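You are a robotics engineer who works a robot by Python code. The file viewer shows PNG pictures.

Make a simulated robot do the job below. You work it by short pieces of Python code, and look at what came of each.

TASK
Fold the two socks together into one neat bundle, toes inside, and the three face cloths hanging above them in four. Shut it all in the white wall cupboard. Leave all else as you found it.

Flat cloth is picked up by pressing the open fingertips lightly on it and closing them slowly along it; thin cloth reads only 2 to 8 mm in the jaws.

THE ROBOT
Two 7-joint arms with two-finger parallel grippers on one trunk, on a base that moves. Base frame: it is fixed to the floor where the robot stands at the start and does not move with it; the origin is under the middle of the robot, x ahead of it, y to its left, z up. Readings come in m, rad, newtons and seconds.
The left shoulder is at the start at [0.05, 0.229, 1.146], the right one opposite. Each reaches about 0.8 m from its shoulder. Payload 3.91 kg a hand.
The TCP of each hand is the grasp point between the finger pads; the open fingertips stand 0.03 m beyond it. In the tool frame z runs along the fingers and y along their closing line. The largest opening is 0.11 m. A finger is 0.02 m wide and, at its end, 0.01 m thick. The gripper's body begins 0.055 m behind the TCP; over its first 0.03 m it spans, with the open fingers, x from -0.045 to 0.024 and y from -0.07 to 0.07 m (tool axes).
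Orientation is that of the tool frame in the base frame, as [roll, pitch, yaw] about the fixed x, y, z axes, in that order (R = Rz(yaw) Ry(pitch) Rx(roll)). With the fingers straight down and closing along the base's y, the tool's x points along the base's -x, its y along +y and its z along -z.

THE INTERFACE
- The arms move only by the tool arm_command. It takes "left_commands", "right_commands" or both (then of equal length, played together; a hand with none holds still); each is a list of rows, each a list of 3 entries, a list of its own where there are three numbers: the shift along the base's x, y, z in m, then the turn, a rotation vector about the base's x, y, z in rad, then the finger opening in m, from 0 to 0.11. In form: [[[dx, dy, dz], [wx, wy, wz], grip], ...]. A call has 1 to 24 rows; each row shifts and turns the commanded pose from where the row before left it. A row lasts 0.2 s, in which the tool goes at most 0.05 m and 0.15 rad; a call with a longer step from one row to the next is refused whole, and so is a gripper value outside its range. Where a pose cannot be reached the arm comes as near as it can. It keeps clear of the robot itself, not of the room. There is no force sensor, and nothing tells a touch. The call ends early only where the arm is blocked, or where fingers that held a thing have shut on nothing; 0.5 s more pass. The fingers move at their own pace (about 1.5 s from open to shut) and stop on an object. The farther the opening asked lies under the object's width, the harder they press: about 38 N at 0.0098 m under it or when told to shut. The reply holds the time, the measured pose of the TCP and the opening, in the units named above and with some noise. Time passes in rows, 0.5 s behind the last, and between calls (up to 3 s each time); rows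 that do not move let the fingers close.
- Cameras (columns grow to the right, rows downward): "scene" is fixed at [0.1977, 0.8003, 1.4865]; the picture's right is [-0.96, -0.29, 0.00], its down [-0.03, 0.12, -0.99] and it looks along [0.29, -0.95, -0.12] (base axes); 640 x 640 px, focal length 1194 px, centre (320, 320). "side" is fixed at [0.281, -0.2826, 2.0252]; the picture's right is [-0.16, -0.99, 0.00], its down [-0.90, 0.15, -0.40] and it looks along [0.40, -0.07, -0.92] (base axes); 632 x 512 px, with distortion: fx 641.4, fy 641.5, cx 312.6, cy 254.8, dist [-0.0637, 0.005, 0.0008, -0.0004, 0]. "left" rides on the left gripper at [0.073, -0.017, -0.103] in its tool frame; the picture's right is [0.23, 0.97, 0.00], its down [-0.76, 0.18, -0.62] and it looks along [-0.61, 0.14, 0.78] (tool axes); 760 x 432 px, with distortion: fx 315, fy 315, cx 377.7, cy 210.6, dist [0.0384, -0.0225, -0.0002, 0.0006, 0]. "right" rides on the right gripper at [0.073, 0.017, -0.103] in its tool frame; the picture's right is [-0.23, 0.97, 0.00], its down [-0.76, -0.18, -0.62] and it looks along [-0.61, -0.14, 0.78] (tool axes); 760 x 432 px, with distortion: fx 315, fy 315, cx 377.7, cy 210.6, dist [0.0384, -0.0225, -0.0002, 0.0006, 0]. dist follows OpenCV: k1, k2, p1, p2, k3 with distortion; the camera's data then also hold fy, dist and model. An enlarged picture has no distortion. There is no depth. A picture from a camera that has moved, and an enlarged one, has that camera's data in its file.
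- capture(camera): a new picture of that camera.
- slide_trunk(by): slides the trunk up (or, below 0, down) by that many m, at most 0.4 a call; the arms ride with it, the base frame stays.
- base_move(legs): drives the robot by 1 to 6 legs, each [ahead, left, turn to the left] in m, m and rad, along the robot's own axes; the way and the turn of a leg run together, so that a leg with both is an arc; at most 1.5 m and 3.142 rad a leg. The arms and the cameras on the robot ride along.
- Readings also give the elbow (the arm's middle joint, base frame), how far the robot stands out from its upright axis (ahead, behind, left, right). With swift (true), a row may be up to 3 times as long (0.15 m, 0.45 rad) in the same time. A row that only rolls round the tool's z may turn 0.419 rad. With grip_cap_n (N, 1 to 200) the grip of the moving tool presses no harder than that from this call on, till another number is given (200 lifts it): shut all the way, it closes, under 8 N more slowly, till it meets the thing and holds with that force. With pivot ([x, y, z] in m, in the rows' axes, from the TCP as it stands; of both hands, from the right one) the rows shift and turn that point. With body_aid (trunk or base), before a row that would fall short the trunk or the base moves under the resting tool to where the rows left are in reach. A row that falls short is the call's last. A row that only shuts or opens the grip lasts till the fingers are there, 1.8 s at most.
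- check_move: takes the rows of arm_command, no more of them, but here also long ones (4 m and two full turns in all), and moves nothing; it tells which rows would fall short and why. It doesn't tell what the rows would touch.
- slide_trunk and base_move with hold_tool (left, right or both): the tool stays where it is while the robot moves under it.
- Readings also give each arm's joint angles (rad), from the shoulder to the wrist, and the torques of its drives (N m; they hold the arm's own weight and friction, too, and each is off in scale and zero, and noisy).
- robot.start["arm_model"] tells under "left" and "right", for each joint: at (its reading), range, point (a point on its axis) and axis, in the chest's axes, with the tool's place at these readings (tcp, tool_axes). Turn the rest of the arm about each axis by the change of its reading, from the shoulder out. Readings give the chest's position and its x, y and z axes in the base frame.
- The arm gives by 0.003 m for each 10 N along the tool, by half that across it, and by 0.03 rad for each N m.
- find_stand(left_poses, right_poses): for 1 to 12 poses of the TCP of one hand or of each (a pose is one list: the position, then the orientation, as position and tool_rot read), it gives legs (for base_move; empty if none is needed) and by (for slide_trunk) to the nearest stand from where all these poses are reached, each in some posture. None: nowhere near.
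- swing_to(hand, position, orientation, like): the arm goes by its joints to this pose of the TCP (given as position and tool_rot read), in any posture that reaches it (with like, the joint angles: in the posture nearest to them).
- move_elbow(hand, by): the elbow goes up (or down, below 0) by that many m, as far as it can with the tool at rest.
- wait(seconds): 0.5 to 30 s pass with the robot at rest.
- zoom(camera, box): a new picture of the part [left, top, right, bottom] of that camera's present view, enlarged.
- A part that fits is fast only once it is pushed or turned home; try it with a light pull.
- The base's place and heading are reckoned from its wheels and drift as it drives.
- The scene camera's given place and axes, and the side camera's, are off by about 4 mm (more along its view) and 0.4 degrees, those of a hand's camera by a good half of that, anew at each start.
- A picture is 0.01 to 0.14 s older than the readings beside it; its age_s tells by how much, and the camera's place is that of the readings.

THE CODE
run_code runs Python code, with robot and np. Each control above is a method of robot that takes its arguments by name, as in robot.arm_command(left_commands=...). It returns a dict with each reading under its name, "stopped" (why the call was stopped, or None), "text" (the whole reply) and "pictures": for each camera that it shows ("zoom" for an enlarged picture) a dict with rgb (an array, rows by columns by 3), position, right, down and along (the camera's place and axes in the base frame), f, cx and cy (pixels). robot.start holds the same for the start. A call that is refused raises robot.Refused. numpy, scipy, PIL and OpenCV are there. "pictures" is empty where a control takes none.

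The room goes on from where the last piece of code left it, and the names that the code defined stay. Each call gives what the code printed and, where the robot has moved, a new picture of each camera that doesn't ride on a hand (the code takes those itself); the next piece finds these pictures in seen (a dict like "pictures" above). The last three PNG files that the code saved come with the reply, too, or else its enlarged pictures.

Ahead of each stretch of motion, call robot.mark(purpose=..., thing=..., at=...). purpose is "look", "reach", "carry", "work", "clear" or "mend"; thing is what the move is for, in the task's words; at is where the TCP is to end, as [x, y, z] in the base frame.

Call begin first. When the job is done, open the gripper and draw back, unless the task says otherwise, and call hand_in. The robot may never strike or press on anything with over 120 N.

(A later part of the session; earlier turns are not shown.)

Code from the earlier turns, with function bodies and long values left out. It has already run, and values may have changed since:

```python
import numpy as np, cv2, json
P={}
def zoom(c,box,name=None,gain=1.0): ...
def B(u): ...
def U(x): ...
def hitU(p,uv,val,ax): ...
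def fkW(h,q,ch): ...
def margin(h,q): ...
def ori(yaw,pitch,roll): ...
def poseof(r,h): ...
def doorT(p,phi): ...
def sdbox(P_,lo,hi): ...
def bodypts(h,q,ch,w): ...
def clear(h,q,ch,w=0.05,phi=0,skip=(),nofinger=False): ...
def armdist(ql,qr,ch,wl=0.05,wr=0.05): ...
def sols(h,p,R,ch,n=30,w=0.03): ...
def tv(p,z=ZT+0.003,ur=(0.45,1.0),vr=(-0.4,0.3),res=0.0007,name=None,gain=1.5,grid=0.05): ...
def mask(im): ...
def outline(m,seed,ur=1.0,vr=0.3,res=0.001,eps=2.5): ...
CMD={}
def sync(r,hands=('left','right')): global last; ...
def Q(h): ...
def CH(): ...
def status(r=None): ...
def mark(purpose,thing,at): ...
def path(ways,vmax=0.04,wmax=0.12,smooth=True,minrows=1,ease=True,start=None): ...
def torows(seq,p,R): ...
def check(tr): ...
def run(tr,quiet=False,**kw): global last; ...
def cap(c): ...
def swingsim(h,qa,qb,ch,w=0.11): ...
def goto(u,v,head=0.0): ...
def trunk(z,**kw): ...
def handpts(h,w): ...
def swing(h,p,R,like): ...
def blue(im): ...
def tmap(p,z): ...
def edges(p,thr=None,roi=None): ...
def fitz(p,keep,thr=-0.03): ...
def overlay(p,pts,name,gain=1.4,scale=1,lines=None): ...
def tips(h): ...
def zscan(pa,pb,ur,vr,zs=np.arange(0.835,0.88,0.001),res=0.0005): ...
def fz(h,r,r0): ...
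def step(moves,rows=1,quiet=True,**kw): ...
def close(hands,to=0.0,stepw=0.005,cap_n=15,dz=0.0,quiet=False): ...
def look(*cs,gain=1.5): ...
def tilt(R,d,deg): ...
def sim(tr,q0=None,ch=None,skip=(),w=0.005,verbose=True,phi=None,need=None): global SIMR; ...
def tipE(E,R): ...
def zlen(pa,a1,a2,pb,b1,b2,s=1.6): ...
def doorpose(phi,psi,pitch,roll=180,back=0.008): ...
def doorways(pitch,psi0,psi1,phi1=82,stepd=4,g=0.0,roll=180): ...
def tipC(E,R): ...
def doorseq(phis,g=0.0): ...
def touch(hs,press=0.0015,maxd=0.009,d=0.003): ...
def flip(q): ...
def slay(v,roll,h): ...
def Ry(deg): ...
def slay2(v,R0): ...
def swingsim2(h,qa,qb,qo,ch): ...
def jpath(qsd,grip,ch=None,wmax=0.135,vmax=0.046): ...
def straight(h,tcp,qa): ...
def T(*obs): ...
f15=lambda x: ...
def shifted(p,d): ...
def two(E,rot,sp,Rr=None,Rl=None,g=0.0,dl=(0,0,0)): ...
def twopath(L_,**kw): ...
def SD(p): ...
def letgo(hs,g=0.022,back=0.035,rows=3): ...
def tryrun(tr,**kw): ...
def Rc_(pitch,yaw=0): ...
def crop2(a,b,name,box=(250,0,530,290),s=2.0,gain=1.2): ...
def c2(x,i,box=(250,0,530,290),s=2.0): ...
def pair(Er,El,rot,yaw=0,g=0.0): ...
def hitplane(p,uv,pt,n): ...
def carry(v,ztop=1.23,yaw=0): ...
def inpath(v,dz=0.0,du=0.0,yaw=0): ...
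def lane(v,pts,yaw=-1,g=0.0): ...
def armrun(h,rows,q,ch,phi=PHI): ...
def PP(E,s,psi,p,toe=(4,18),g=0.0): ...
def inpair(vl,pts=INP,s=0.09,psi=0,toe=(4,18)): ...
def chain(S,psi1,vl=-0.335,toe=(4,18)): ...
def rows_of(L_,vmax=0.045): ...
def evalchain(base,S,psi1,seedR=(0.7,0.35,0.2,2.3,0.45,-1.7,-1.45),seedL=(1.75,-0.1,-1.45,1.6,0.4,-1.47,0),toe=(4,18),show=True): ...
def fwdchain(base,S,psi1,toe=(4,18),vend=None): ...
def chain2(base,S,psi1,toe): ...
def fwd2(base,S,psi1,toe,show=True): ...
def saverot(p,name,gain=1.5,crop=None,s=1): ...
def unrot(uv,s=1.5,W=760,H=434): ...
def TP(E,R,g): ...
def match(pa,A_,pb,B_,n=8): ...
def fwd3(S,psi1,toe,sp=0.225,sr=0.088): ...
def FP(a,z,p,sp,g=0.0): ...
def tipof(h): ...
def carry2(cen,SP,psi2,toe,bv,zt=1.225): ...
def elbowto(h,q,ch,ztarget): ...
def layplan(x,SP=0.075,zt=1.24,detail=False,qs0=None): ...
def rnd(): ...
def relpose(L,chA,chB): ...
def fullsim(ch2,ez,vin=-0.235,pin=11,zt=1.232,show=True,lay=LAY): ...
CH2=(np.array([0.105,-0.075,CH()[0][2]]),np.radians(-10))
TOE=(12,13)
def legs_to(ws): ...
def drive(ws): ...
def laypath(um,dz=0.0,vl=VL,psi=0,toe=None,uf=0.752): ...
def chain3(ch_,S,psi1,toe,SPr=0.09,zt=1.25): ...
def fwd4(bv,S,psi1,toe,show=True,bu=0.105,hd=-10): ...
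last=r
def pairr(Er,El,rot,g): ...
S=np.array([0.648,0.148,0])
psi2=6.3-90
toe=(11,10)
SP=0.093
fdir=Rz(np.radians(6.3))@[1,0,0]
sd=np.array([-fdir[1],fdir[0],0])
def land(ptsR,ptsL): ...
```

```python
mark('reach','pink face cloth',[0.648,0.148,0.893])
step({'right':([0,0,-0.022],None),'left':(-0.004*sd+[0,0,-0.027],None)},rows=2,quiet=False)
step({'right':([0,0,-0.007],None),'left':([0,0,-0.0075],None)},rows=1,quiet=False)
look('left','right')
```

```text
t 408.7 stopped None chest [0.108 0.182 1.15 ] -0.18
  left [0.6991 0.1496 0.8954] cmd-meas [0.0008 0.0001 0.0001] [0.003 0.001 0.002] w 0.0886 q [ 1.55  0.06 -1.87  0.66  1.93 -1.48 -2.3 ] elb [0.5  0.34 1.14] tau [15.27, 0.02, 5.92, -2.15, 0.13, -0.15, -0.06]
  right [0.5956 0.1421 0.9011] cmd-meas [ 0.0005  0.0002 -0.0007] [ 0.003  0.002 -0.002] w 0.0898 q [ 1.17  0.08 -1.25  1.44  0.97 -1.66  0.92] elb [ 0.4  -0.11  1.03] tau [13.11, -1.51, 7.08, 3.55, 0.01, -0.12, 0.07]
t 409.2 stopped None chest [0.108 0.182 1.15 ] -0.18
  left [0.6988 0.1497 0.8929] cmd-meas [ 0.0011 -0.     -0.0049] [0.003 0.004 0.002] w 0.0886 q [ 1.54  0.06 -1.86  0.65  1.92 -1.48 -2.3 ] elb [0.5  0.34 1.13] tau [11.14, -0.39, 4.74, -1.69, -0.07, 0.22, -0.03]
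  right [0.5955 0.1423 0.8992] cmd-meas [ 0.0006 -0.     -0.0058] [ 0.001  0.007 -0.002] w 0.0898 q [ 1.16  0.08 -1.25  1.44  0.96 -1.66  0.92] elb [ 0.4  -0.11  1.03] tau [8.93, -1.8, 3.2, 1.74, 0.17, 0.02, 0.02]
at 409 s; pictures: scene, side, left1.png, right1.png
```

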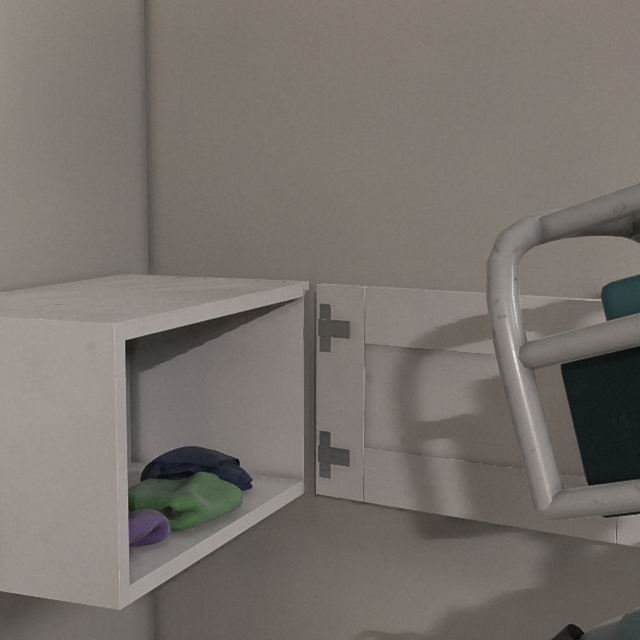

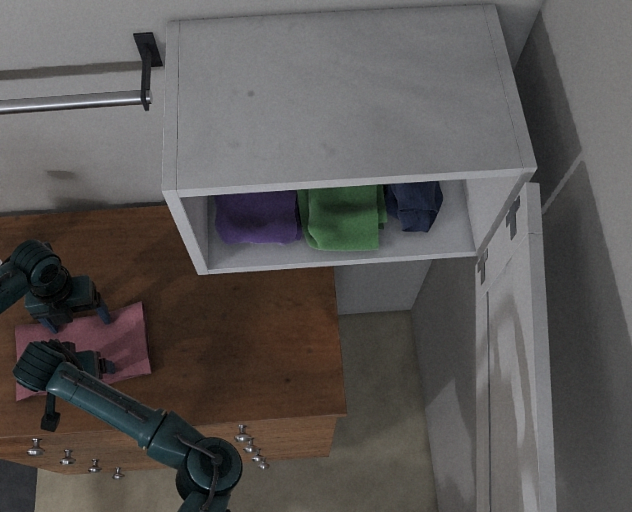

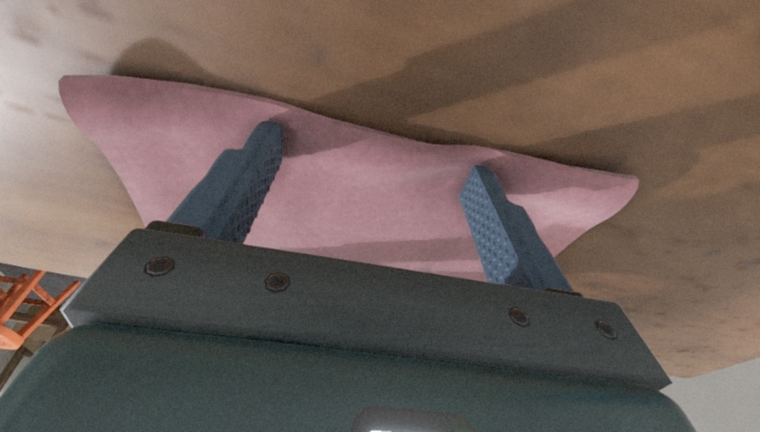

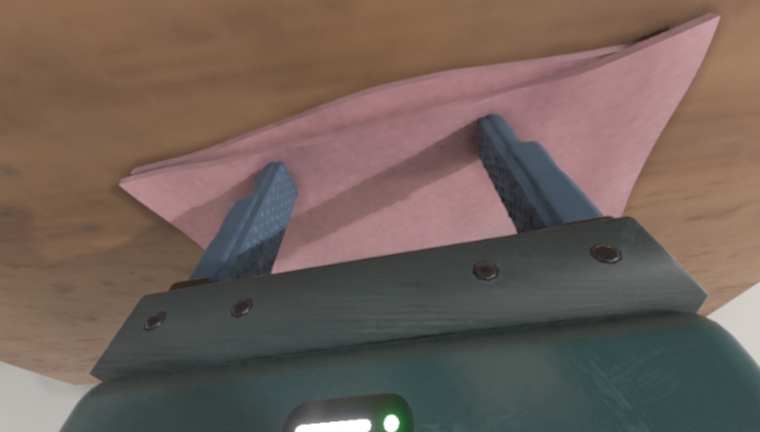

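```python
mark('work','pink face cloth',[0.648,0.148,0.895])
close(['left','right'],stepw=0.005,cap_n=30)
look('left','right')
```

```text
t 421.4 stopped None chest [0.108 0.182 1.149] -0.18
  left [0.6985 0.1494 0.893 ] cmd-meas [ 0.0013  0.0003 -0.005 ] [-0.002  0.003  0.008] w 0.013 q [ 1.54  0.05 -1.85  0.65  1.91 -1.49 -2.3 ] elb [0.5  0.34 1.13] tau [12.26, 0.5, 4.02, -1.56, -0.21, 0.54, 0.07]
  right [0.5959 0.142  0.8994] cmd-meas [ 0.0001  0.0002 -0.006 ] [0.    0.012 0.003] w 0.0133 q [ 1.17  0.09 -1.26  1.44  0.97 -1.65  0.94] elb [ 0.4  -0.11  1.03] tau [8.53, -1.75, 2.65, 2.39, 0.52, -0.29, 0.0]
at 421 s; pictures: scene, side, left1.png, right1.png
```

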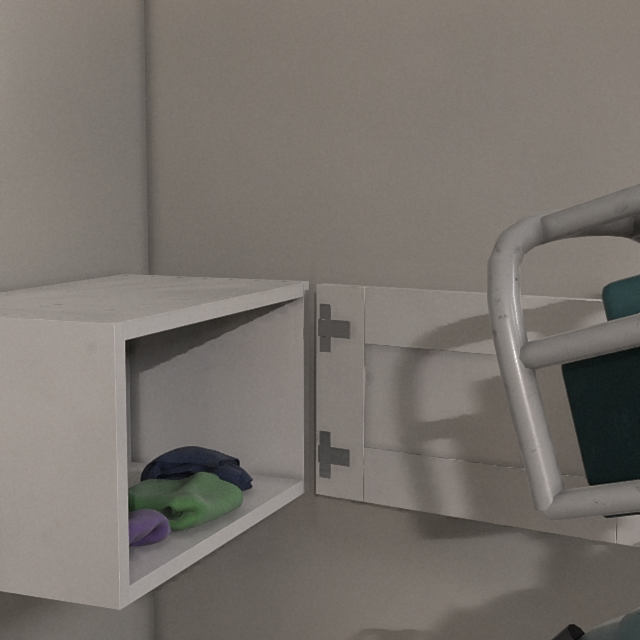

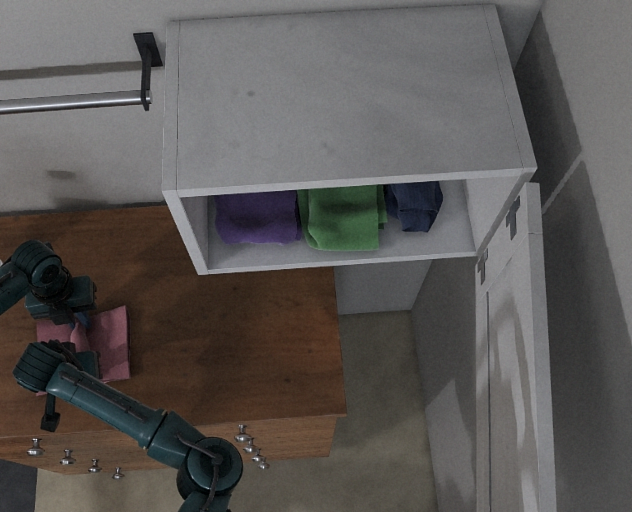

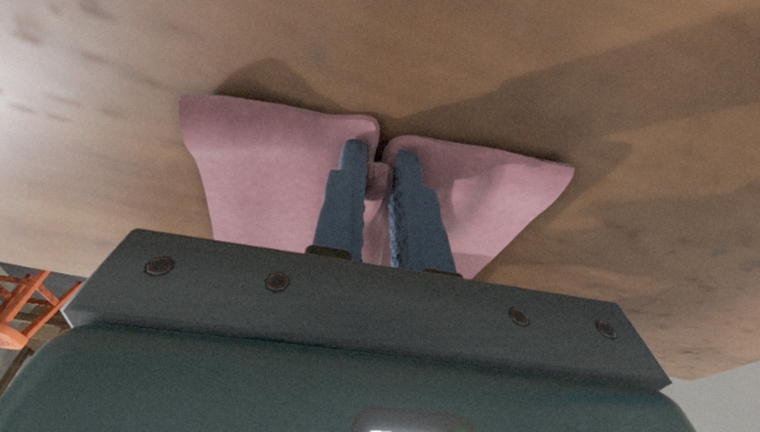

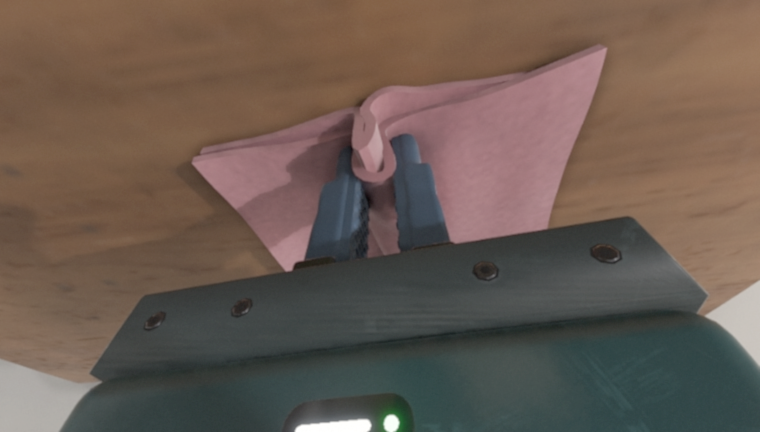

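```python
SP=0.090; TOE=(11,13); S3=np.array([S[0],S[1]-0.002,0.]); up=np.array([0,0,1.]); bv=CH()[0][1]
Lift=[tuple((CMD[h][0]+[0,0,0.02],CMD[h][1],0.0) for h in('right','left')),
 PP(S3+up*0.955,SP+0.002,psi2,83,(11,11)),PP(S3+[-0.005,-0.03,1.05],SP,psi2*0.62,57,TOE),PP([0.645,bv-0.11,1.15],SP,psi2*0.28,33,TOE),relpose(PP([0.64,-0.235,1.25],SP,-4,11,TOE),CH2,CH())]
trL=twopath(Lift,vmax=0.035,wmax=0.11)
q1=sim(trL,skip=('dresser',))
q1r=dict(q1); q1r['right']=elbowto('right',q1['right'],CH(),0.985)
print(q1r)
def laypath2(um,vl,psi,toe,uf,pts=None,ze=1.25):
    k=(um-uf)/0.113
    pts=pts or [(0.72,ze,8),(0.79,ze,4),(um,ze-0.005,2),(um-0.002,1.214,3),(um-0.028*k,1.204,7),(um-0.06*k,1.191,15),(um-0.09*k,1.173,26),(uf+0.006,1.161,34),(uf,1.157,36)]
    return [PP([0.675,(-0.235+2*vl)/3,ze],SP,psi-2,10,toe)]+[PP([u,vl,z],SP,psi,p,toe) for u,z,p in pts]
for vl in(-0.33,-0.34):
  for um in(0.86,0.85):
    LP=laypath2(um,vl,-2,(11,14),0.765); print(vl,um)
    sim(rows_of([PP([0.64,-0.235,1.25],SP,-4,11,TOE)]+LP,vmax=0.02),q0=q1r,ch=CH2)
```

```text
sim right 21 rows err 0.0 margin 0.08 clear (0.112, 'door:upper', 20) dq 0.13 q [ 1.81  0.84 -1.34  2.1   0.71 -1.11 -0.37] elb [ 0.29 -0.31  1.21]
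 sim left 21 rows err 0.0 margin 0.46 clear (0.064, 'bottle:cam', 6) dq 0.23 q [ 2.19  0.31 -1.74  1.9   0.74 -1.35  0.15] elb [0.45 0.43 1.32]
 arms (0.025, 'fore-body', 0)
{'left': array([ 2.1931,  0.307 , -1.7363,  1.8967,  0.7372, -1.3503,  0.1476]), 'right': array([ 0.974 , -0.1469, -0.1041,  2.096 ,  0.12  , -1.6949, -1.5375])}
-0.33 0.86
 sim right 22 rows err 0.0 margin 0.26 clear (0.006, 'ctop:body', 10) dq 0.17 q [ 1.18  0.04  0.01  1.34  0.34 -1.61 -1.66] elb [ 0.4  -0.37  1.05]
 sim left 22 rows err 0.0 margin 0.19 clear (0.006, 'ctop:body', 9) dq 0.16 q [ 1.9  -0.08 -1.65  0.95  1.1  -1.09 -0.35] elb [0.47 0.05 1.25]
 arms (0.039, 'body-body', 0)
-0.33 0.85
 sim right 21 rows err 0.0 margin 0.26 clear (0.006, 'ctop:body', 10) dq 0.17 q [ 1.18  0.04  0.01  1.34  0.34 -1.61 -1.66] elb [ 0.4  -0.37  1.05]
 sim left 21 rows err 0.0 margin 0.23 clear (0.005, 'ctop:body', 9) dq 0.16 q [ 1.9  -0.08 -1.66  0.95  1.11 -1.08 -0.35] elb [0.47 0.05 1.25]
 arms (0.039, 'body-body', 0)
-0.34 0.86
 sim right 22 rows err 0.0 margin 0.26 clear (0.006, 'ctop:body', 10) dq 0.17 q [ 1.19  0.05  0.02  1.33  0.35 -1.61 -1.68] elb [ 0.4  -0.38  1.05]
 sim left 22 rows err 0.0 margin 0.14 clear (0.006, 'ctop:body', 10) dq 0.18 q [ 1.89 -0.12 -1.64  0.89  1.1  -1.09 -0.37] elb [0.47 0.03 1.24]
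 arms (0.039, 'body-body', 0)
-0.34 0.85
 sim right 21 rows err 0.0 margin 0.26 clear (0.006, 'ctop:body', 10) dq 0.17 q [ 1.19  0.05  0.02  1.33  0.35 -1.61 -1.68] elb [ 0.4  -0.38  1.05]
 sim left 21 rows err 0.0 margin 0.18 clear (0.006, 'ctop:body', 9) dq 0.16 q [ 1.89 -0.12 -1.65  0.89  1.11 -1.08 -0.37] elb [0.47 0.03 1.24]
 arms (0.039, 'body-body', 0)
at 421 s; pictures: none, as the robot has not moved
```

```python
mark('carry','pink face cloth',Lift[-1][0][0])
run(trL,grip_cap_n=30)
look('left','right')
```

```text
t 426.2 stopped None chest [0.109 0.182 1.148] -0.18
  left [0.6164 0.0723 1.2556] cmd-meas [0.0008 0.0006 0.0003] [ 0.005 -0.005 -0.   ] w 0.0102 q [ 2.21  0.3  -1.74  1.9   0.75 -1.35  0.16] elb [0.45 0.43 1.32] tau [11.07, 2.12, 7.95, -3.82, -1.09, -0.44, -0.04]
  right [ 0.6084 -0.0287  1.256 ] cmd-meas [ 0.0008 -0.0005 -0.0001] [-0.001  0.002 -0.002] w 0.012 q [ 1.99  0.86 -1.55  2.1   0.73 -1.03 -0.26] elb [ 0.27 -0.31  1.24] tau [10.07, -1.19, 7.97, -3.91, -0.9, -0.26, 0.0]
at 427 s; pictures: scene, side, left1.png, right1.png
```

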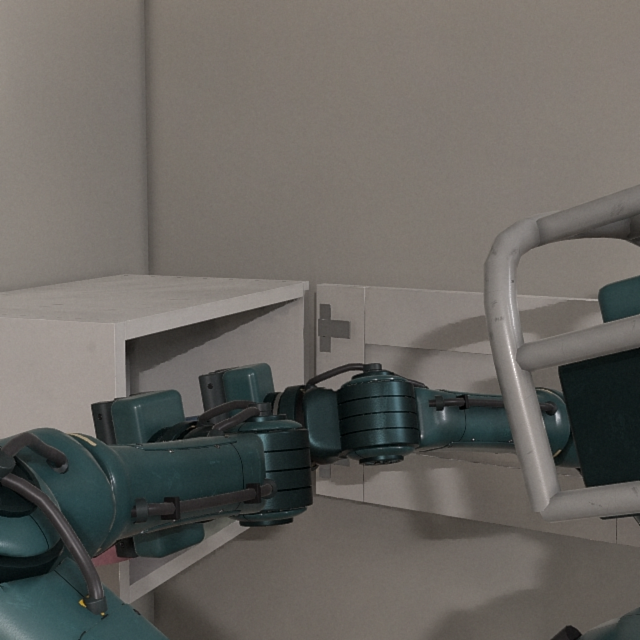

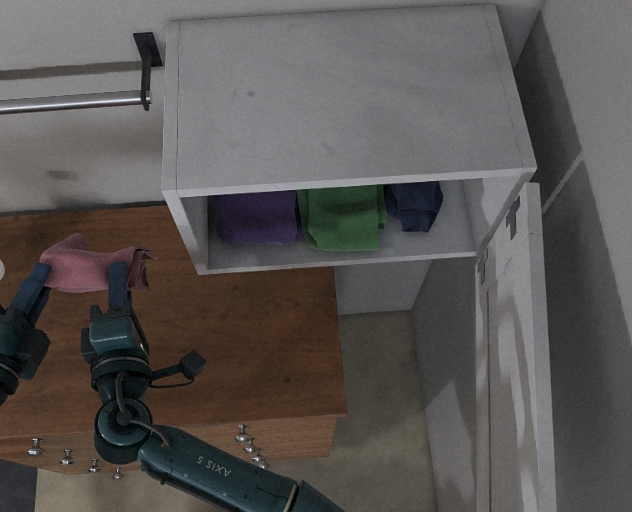

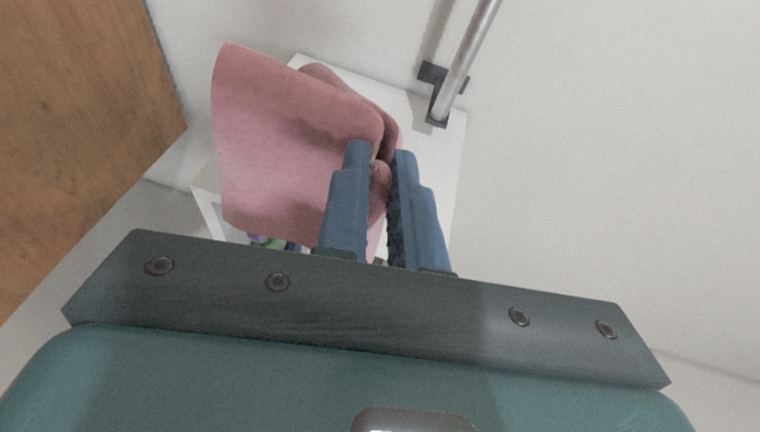

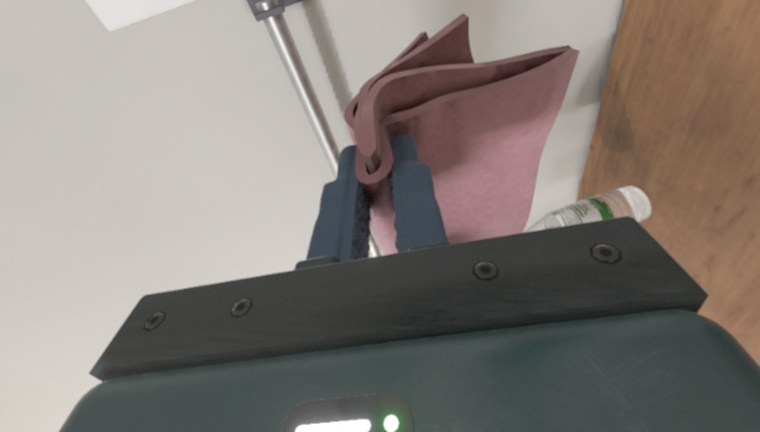

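```python
z1=zoom('side',[20,200,180,330],'z1.png',gain=1.5)
for z in(1.17,1.2,1.23): print(z,hitU(SD(seen['side']),(78,235),z,2).round(3),hitU(SD(seen['side']),(157,258),z,2).round(3),hitU(SD(seen['side']),(148,288),z,2).round(3))
z2=zoom('left',[190,20,440,270],'z2.png',gain=1.5); z3=zoom('right',[330,0,600,270],'z3.png',gain=1.5)
print(tipof('left'),tipof('right'))
```

```text
1.17 [0.732 0.061 1.17 ] [ 0.686 -0.058  1.17 ] [ 0.64  -0.046  1.17 ]
1.2 [0.717 0.05  1.2  ] [ 0.672 -0.065  1.2  ] [ 0.628 -0.053  1.2  ]
1.23 [0.702 0.039 1.23 ] [ 0.659 -0.072  1.23 ] [ 0.616 -0.061  1.23 ]
[0.6453 0.064  1.2503] [ 0.6385 -0.0257  1.2503]
at 428 s; pictures: z1.png, z2.png, z3.png
```

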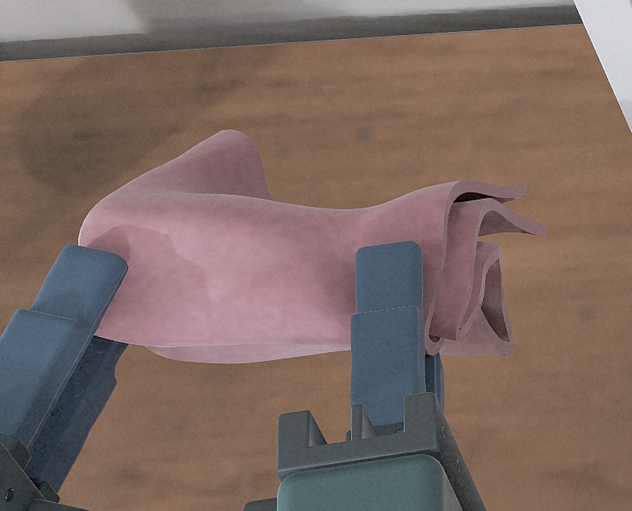

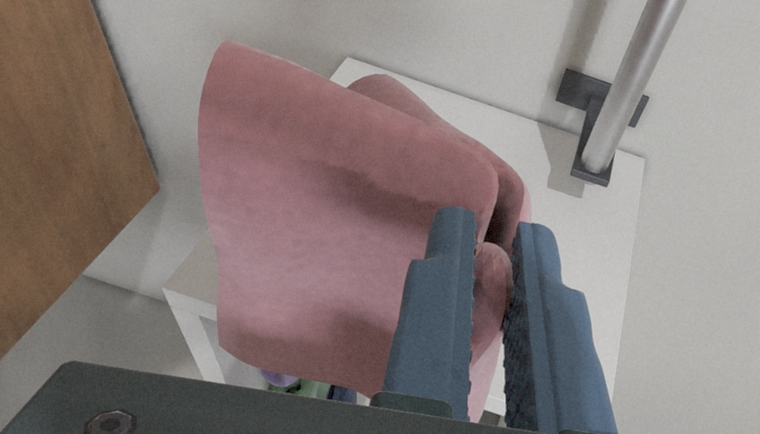

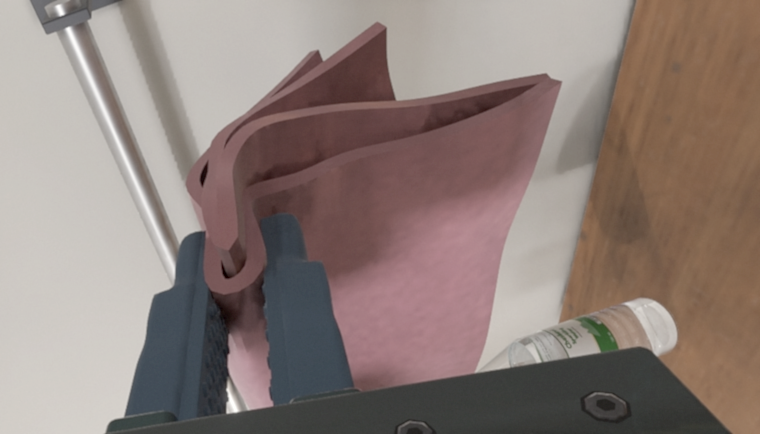

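```python
mark('carry','pink face cloth',[0.61,-0.28,1.255])
ez=U(last['right_elbow'])[2]
r=robot.move_elbow(hand='right',by=float(0.985-ez)); last=r; status()
assert U(last['right_elbow'])[2]<1.0
drive([(0.065,0.02,-10),(0.105,-0.075,-10)])
look('left','right')
print(tipof('left'),tipof('right'))
```

```text
t 430.1 stopped None chest [0.109 0.182 1.15 ] -0.18
  left [0.6165 0.0727 1.2559] cmd-meas [ 0.0008  0.0002 -0.    ] [-0.002 -0.003 -0.   ] w 0.0102 q [ 2.21  0.3  -1.75  1.9   0.75 -1.35  0.16] elb [0.45 0.43 1.33] tau [10.51, 1.5, 8.17, -3.53, -1.12, -0.43, 0.07]
  right [ 0.6084 -0.0298  1.255 ] cmd-meas [0.0008 0.0006 0.0009] [-0.006  0.001  0.007] w 0.012 q [ 1.    0.03 -0.21  2.1   0.23 -1.67 -1.35] elb [ 0.38 -0.1   1.  ] tau [11.39, -0.47, 1.77, 2.56, -0.46, 0.8, 0.0]

t 433.6 stopped None chest [ 0.107 -0.061  1.15 ] -0.178
  left [ 0.615  -0.1698  1.2553] cmd-meas [0. 0. 0.] [0. 0. 0.] w 0.0102 q [ 2.21  0.3  -1.75  1.9   0.75 -1.35  0.16] elb [0.45 0.18 1.33] tau [10.84, 1.14, 8.59, -4.47, -1.05, -0.38, 0.03]
  right [ 0.6072 -0.2717  1.2553] cmd-meas [0. 0. 0.] [0. 0. 0.] w 0.012 q [ 1.    0.03 -0.22  2.1   0.23 -1.66 -1.35] elb [ 0.38 -0.35  1.  ] tau [11.93, -0.84, 2.36, 2.38, -0.32, 0.8, -0.11]
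[ 0.6431 -0.1786  1.2496] [ 0.6365 -0.2683  1.2498]
at 434 s; pictures: scene, side, left1.png, right1.png
```

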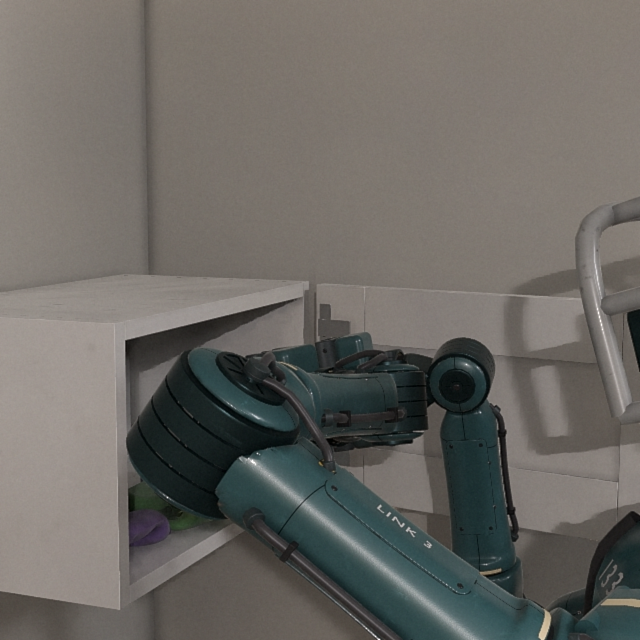

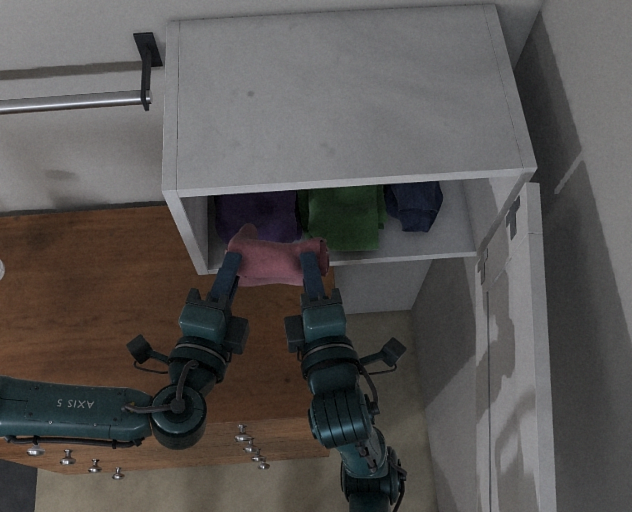

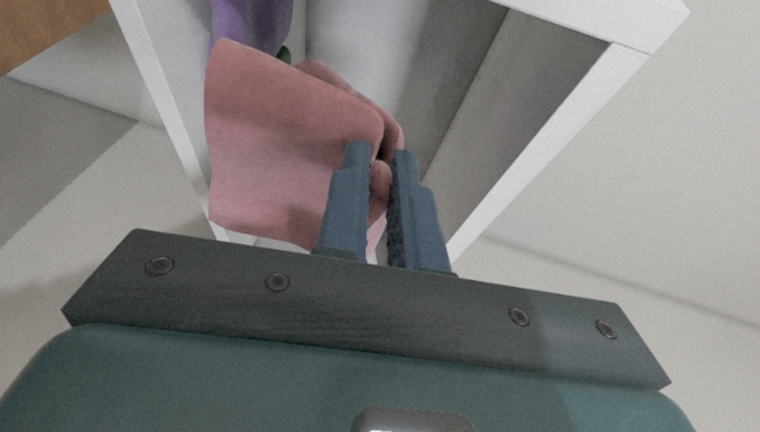

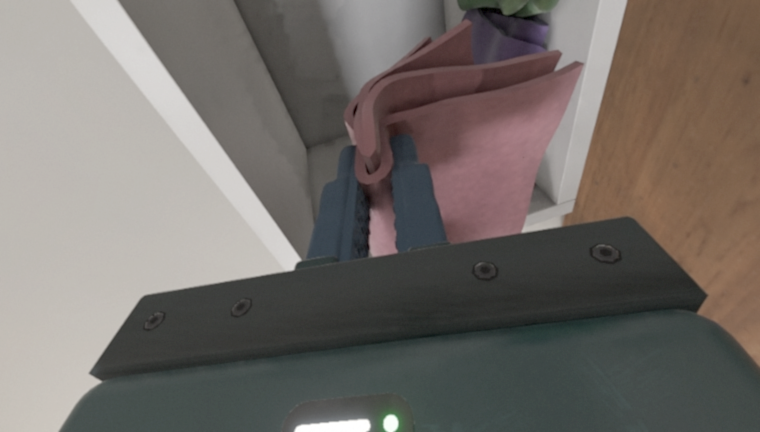

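```python
z1=zoom('side',[200,170,420,346],'z1.png',gain=1.6)
overlay(SD(z1),tips('left')+tips('right'),'z1.png',gain=1.6)
sp_=SD(seen['side'])
for uv,z in(((310,248),1.125),((380,250),1.125),((298,200),1.115),((387,220),1.11),((345,250),1.125)): print(uv,hitU(sp_,uv,z,2).round(3))
print('pink',hitU(sp_,(228,245),1.245,2).round(3),hitU(sp_,(329,255),1.2,2).round(3),hitU(sp_,(327,275),1.16,2).round(3))
# hang: right corners in the right camera on the plane v=tipsR-0.035
for uv in((582,65),(560,52),(470,22),(430,40)): print(uv,hitU(P['right_'],uv,tipof('right')[1]-0.035,1).round(3))
for uv in((218,40),(310,62)): print(uv,hitU(P['left_'],uv,tipof('left')[1]+0.012,1).round(3))
```

```text
(310, 248) [ 0.705 -0.283  1.125]
(380, 250) [ 0.694 -0.39   1.125]
(298, 200) [ 0.796 -0.27   1.115]
(387, 220) [ 0.752 -0.41   1.11 ]
(345, 250) [ 0.698 -0.336  1.125]
pink [ 0.664 -0.17   1.245] [ 0.659 -0.306  1.2  ] [ 0.645 -0.303  1.16 ]
(582, 65) [ 0.598 -0.303  1.183]
(560, 52) [ 0.611 -0.303  1.182]
(470, 22) [ 0.665 -0.303  1.19 ]
(430, 40) [ 0.661 -0.303  1.21 ]
(218, 40) [ 0.672 -0.167  1.156]
(310, 62) [ 0.681 -0.167  1.2  ]
at 434 s; pictures: z1.png
```

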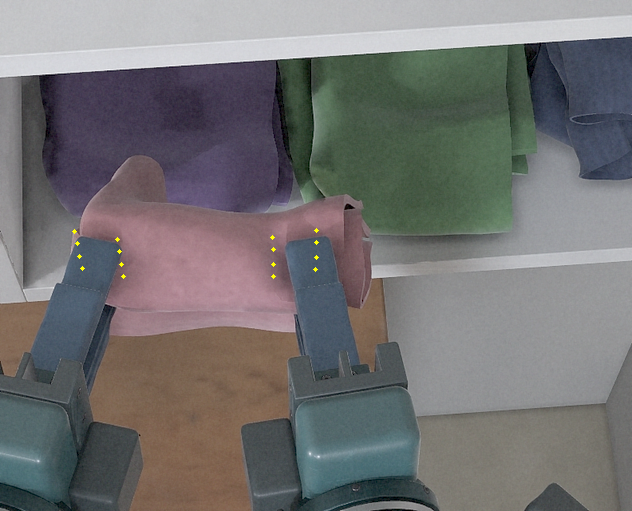

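```python
VLp=-0.324; toe2=(11,14); psi=-2
IN=[PP([0.668,-0.29,1.256],SP,-4,6,toe2),PP([0.72,VLp,1.257],SP,psi,3,toe2),PP([0.79,VLp,1.256],SP,psi,1,toe2),PP([0.858,VLp,1.25],SP,psi,0,toe2)]
trI=twopath(IN,vmax=0.033,wmax=0.1)
q2=sim(trI); q2=sim(trI,skip=('ctop',))
```

```text
sim right 10 rows err 0.0 margin 0.38 clear (0.005, 'ctop:body', 6) dq 0.17 q [ 1.23  0.08 -0.09  1.08  0.56 -0.77 -1.87] elb [ 0.4  -0.37  1.06]
 sim left 10 rows err 0.0 margin 0.18 clear (0.005, 'ctop:body', 6) dq 0.2 q [ 1.87 -0.22 -1.89  0.6   0.51 -0.69 -0.05] elb [0.46 0.02 1.23]
 arms (0.039, 'body-body', 0)
 sim right 10 rows err 0.0 margin 0.38 clear (0.032, 'door:cam', 4) dq 0.17 q [ 1.23  0.08 -0.09  1.08  0.56 -0.77 -1.87] elb [ 0.4  -0.37  1.06]
 sim left 10 rows err 0.0 margin 0.18 clear (0.018, 'cleft:cam', 7) dq 0.2 q [ 1.87 -0.22 -1.89  0.6   0.51 -0.69 -0.05] elb [0.46 0.02 1.23]
 arms (0.039, 'body-body', 0)
at 434 s; pictures: none, as the robot has not moved
```

```python
mark('carry','pink face cloth',[0.74,VLp,1.17])
run(trI,grip_cap_n=30)
look('left','right',gain=1.8)
```

```text
t 436.8 stopped None chest [ 0.107 -0.061  1.149] -0.178
  left [ 0.8295 -0.273   1.2486] cmd-meas [0.0012 0.0022 0.0014] [ 0.002 -0.001  0.006] w 0.01 q [ 1.87 -0.23 -1.9   0.61  0.52 -0.68 -0.04] elb [0.46 0.02 1.23] tau [16.1, 3.19, 5.08, -4.35, -0.75, -0.45, -0.03]
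  right [ 0.8268 -0.3735  1.2504] cmd-meas [-0.     -0.0002 -0.0004] [ 0.    -0.003  0.002] w 0.0119 q [ 1.23  0.08 -0.09  1.08  0.55 -0.78 -1.86] elb [ 0.41 -0.37  1.07] tau [15.98, 0.72, 2.32, 6.97, -0.37, 0.88, 0.0]
at 437 s; pictures: scene, side, left1.png, right1.png
```

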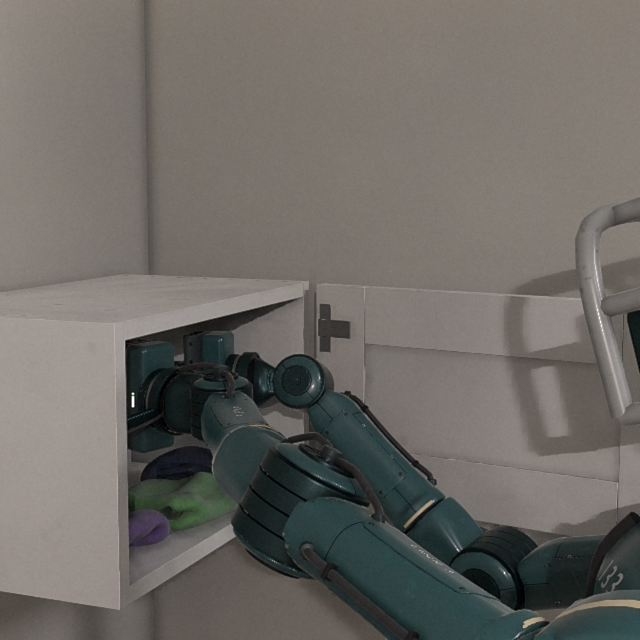

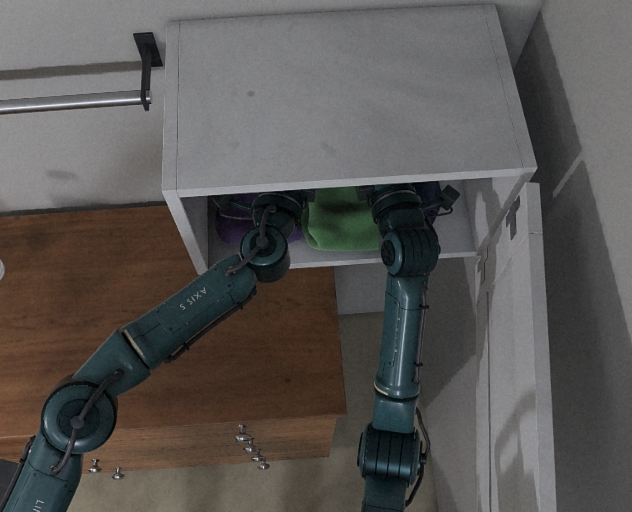

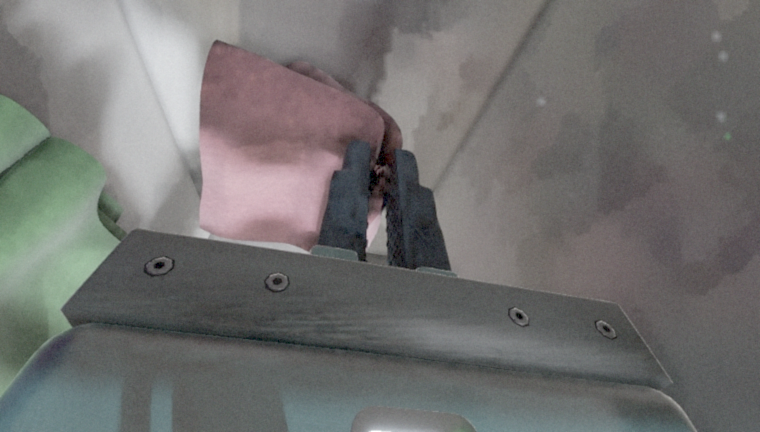

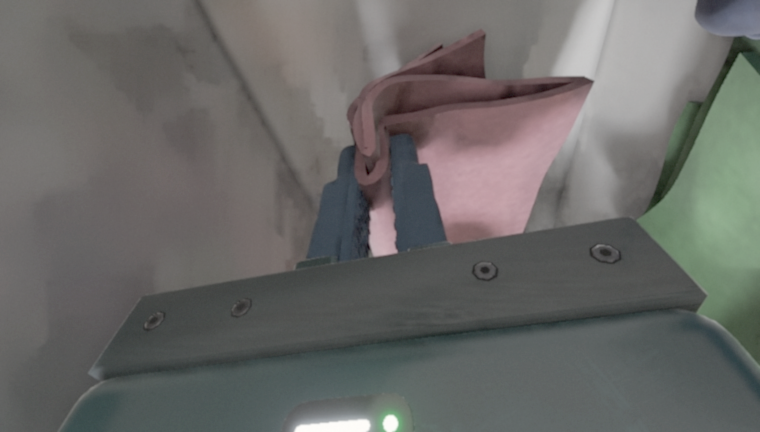

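```python
tl,trr=tipof('left'),tipof('right'); print(tl,trr)
for dv in(-0.02,-0.03,-0.04):
    print('R',dv,[hitU(P['right_'],uv,trr[1]+dv,1).round(3) for uv in((592,80),(484,32),(442,45))])
for dv in(0.0,0.012,0.02):
    print('L',dv,[hitU(P['left_'],uv,tl[1]+dv,1).round(3) for uv in((215,42),(300,62))])
print('tri R corner',T((P['right_'],(592,80)),(P['left_'],(200,230))))
for z in(1.11,1.125):
    print('green L',z,[hitU(P['left_'],uv,z,2).round(3) for uv in((0,95),(50,137),(105,170),(120,220))])
    print('green R',z,[hitU(P['right_'],uv,z,2).round(3) for uv in((745,55),(690,102),(640,215))])
zoom('left',[0,0,380,300],'z1.png',gain=1.8); zoom('right',[380,0,760,300],'z2.png',gain=1.8)
```

```text
[ 0.8596 -0.279   1.25  ] [ 0.8564 -0.369   1.25  ]
R -0.02 [array([ 0.851, -0.389,  1.163]), array([ 0.919, -0.389,  1.185]), array([ 0.917, -0.389,  1.208])]
R -0.03 [array([ 0.835, -0.399,  1.173]), array([ 0.894, -0.399,  1.192]), array([ 0.892, -0.399,  1.211])]
R -0.04 [array([ 0.819, -0.409,  1.182]), array([ 0.869, -0.409,  1.198]), array([ 0.867, -0.409,  1.215])]
L 0.0 [array([ 0.916, -0.279,  1.155]), array([ 0.917, -0.279,  1.2  ])]
L 0.012 [array([ 0.897, -0.267,  1.164]), array([ 0.898, -0.267,  1.203])]
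L 0.02 [array([ 0.885, -0.259,  1.17 ]), array([ 0.886, -0.259,  1.206])]
tri R corner (array([ 0.8601, -0.3809,  1.1511]), [0.0052, 0.0052])
green L 1.11 [array([ 0.84, -0.27,  1.11]), array([ 0.845, -0.295,  1.11 ]), array([ 0.858, -0.33 ,  1.11 ]), array([ 0.846, -0.363,  1.11 ])]
green R 1.11 [array([ 0.85 , -0.386,  1.11 ]), array([ 0.862, -0.36 ,  1.11 ]), array([ 0.856, -0.289,  1.11 ])]
green L 1.125 [array([ 0.829, -0.258,  1.125]), array([ 0.833, -0.28 ,  1.125]), array([ 0.844, -0.311,  1.125]), array([ 0.834, -0.339,  1.125])]
green R 1.125 [array([ 0.836, -0.395,  1.125]), array([ 0.847, -0.372,  1.125]), array([ 0.842, -0.31 ,  1.125])]
at 437 s; pictures: z1.png, z2.png
```

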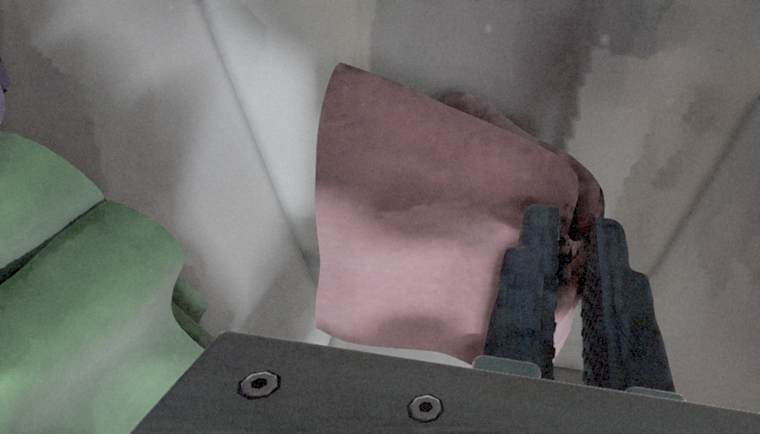

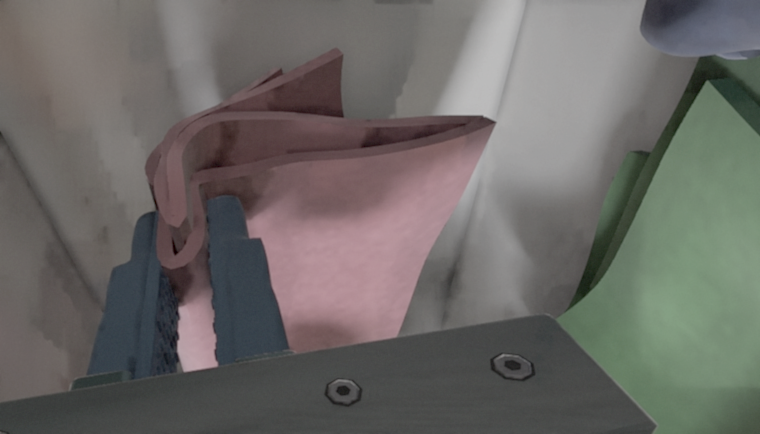

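```python
LAY=[PP([u,VLp,z],SP,psi,p,toe2) for u,z,p in[(0.858,1.212,2),(0.832,1.203,6),(0.806,1.194,13),(0.786,1.180,23),(0.772,1.165,32),(0.766,1.159,35)]]
sim(twopath(LAY,vmax=0.016,wmax=0.1))
trA=twopath(LAY[:3],vmax=0.016,wmax=0.1)
mark('carry','pink face cloth',[0.74,VLp,1.176])
run(trA,grip_cap_n=30)
look('left','right',gain=1.8)
```

```text
sim right 11 rows err 0.0 margin 0.46 clear (0.023, 'ctop:body', 0) dq 0.12 q [ 1.19  0.17 -0.14  1.35  0.5  -1.55 -1.56] elb [ 0.39 -0.4   1.05]
 sim left 11 rows err 0.0 margin 0.18 clear (0.018, 'cleft:cam', 0) dq 0.11 q [ 1.91 -0.1  -1.67  0.94  1.1  -1.08 -0.34] elb [0.47 0.05 1.25]
 arms (0.041, 'body-body', 0)
t 438.9 stopped None chest [ 0.107 -0.061  1.149] -0.178
  left [ 0.7782 -0.272   1.2006] cmd-meas [ 0.0013  0.0012 -0.0001] [0.008 0.015 0.001] w 0.0098 q [ 1.92 -0.1  -1.86  0.98  0.68 -0.91 -0.03] elb [0.47 0.05 1.25] tau [14.31, 2.96, 7.49, -3.92, -0.51, -0.29, 0.06]
  right [ 0.7756 -0.3727  1.2009] cmd-meas [-0.0001 -0.001  -0.0003] [ 0.004  0.005 -0.002] w 0.012 q [ 1.09  0.12 -0.09  1.37  0.48 -1.12 -1.71] elb [ 0.39 -0.38  1.02] tau [14.92, 1.22, 2.22, 6.31, -0.35, 0.65, 0.03]
at 439 s; pictures: scene, side, left1.png, right1.png
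```

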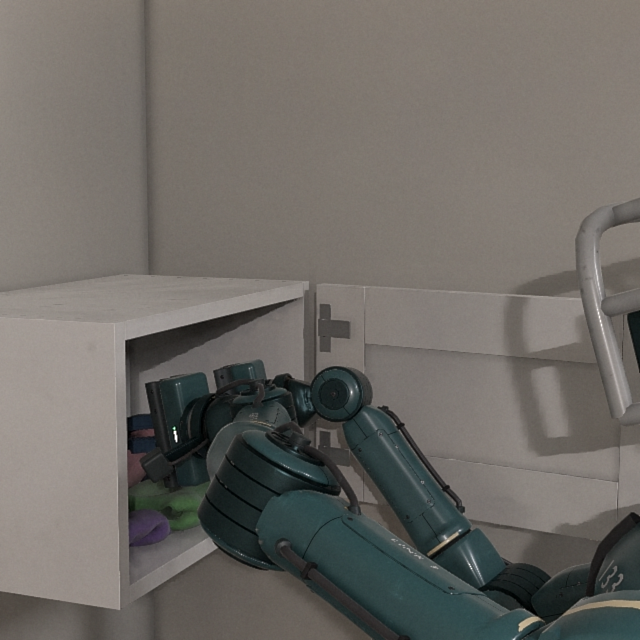

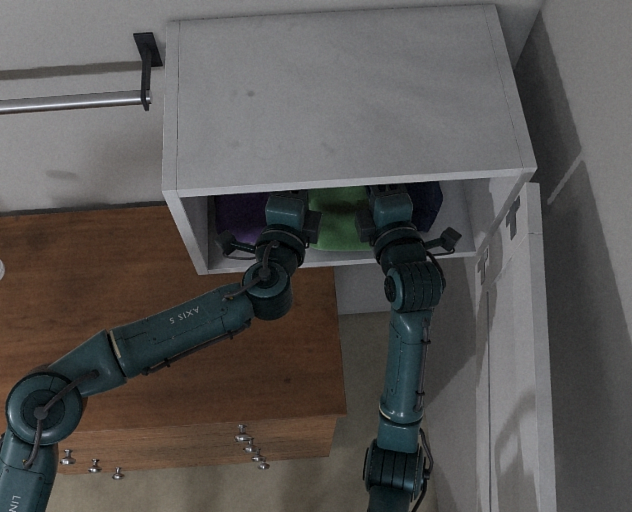

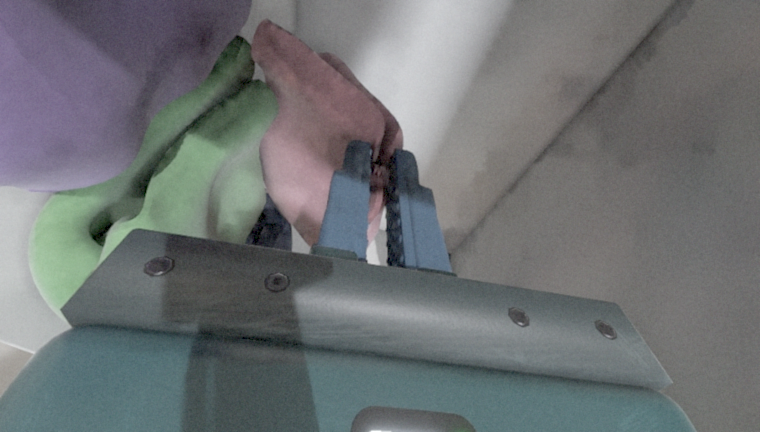

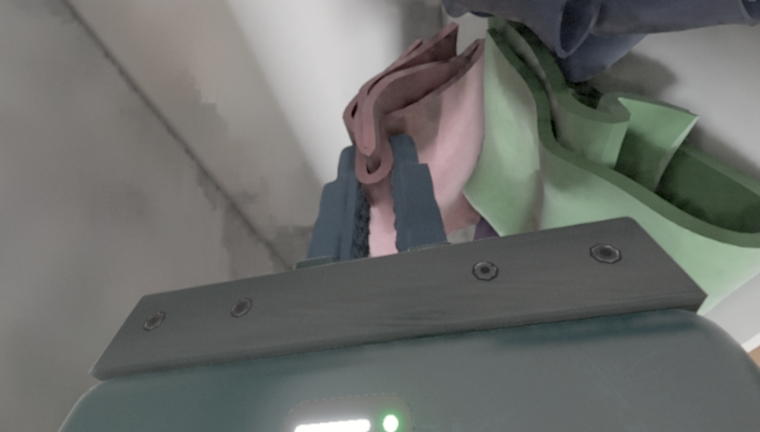

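```python
zr=zoom('right',[330,0,720,260],'z2.png',gain=1.8); zl=zoom('left',[60,0,420,260],'z1.png',gain=1.8); zs=zoom('scene',[100,380,300,580],'z3.png',gain=1.8)
```

```text
at 439 s; pictures: z2.png, z1.png, z3.png
```

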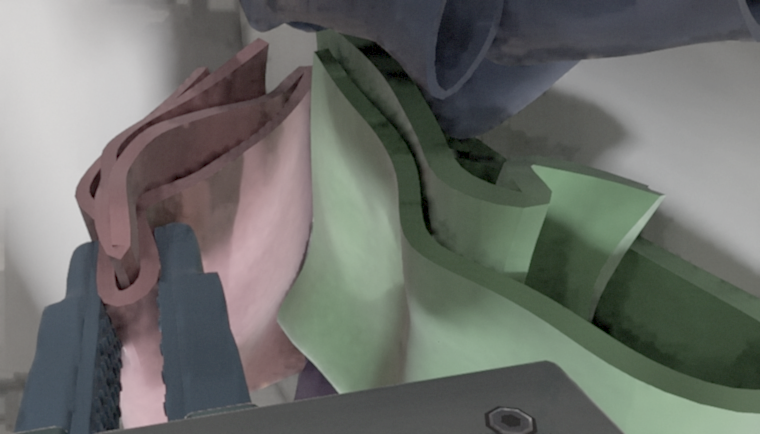

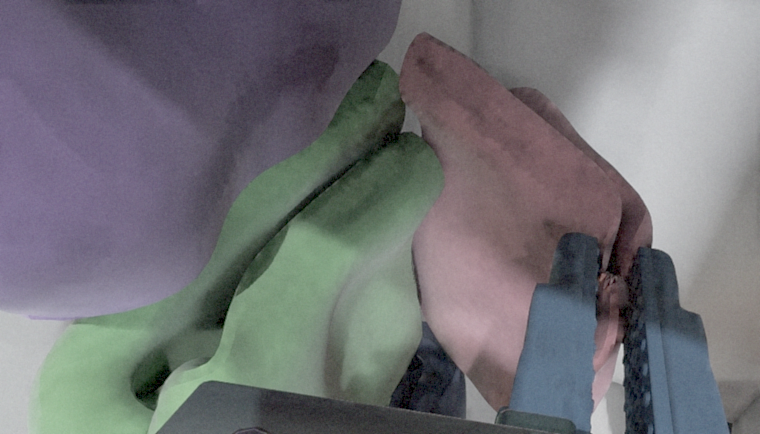

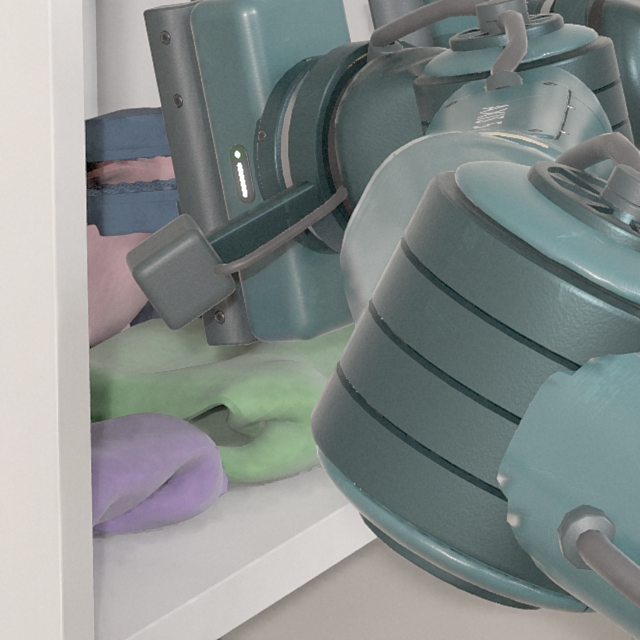

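```python
print(T((P['right_'],(465,190)),(P['left_'],(264,175))))
LAY2=[PP([u,VLp,z],SP,psi,p,toe2) for u,z,p in[(0.786,1.184,22),(0.772,1.170,30),(0.764,1.162,33)]]
trB=twopath(LAY2,vmax=0.016,wmax=0.1); sim(trB,need=0.005)
run(trB,grip_cap_n=30)
look('left','right',gain=1.8); zs=zoom('scene',[100,380,300,580],'z3.png',gain=1.8)
```

```text
(array([ 0.8067, -0.32  ,  1.142 ]), [0.0075, 0.0075])
 sim right 5 rows err 0.0 margin 0.47 clear (0.04, 'door:cam', 4) dq 0.12 q [ 1.16  0.16 -0.12  1.39  0.49 -1.53 -1.58] elb [ 0.39 -0.39  1.05]
 sim left 5 rows err 0.0 margin 0.3 clear (0.018, 'cleft:cam', 0) dq 0.11 q [ 1.93 -0.09 -1.71  0.98  1.08 -1.06 -0.29] elb [0.47 0.06 1.25]
 arms (0.041, 'body-body', 0)
t 440.5 stopped None chest [ 0.107 -0.061  1.149] -0.178
  left [ 0.7409 -0.2711  1.1779] cmd-meas [ 0.0006  0.0002 -0.    ] [ 0.006  0.011 -0.001] w 0.0094 q [ 1.92 -0.09 -1.71  0.99  1.06 -1.06 -0.27] elb [0.47 0.06 1.25] tau [13.91, 2.76, 7.74, -3.52, -0.58, -0.2, -0.06]
  right [ 0.7382 -0.3734  1.1792] cmd-meas [-0.0007 -0.0005 -0.0012] [ 0.005  0.005 -0.005] w 0.0121 q [ 1.16  0.14 -0.1   1.39  0.47 -1.54 -1.6 ] elb [ 0.39 -0.39  1.04] tau [14.64, 1.18, 2.07, 5.14, -0.52, 0.54, -0.02]
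at 441 s; pictures: scene, side, left1.png, right1.png, z3.png
```

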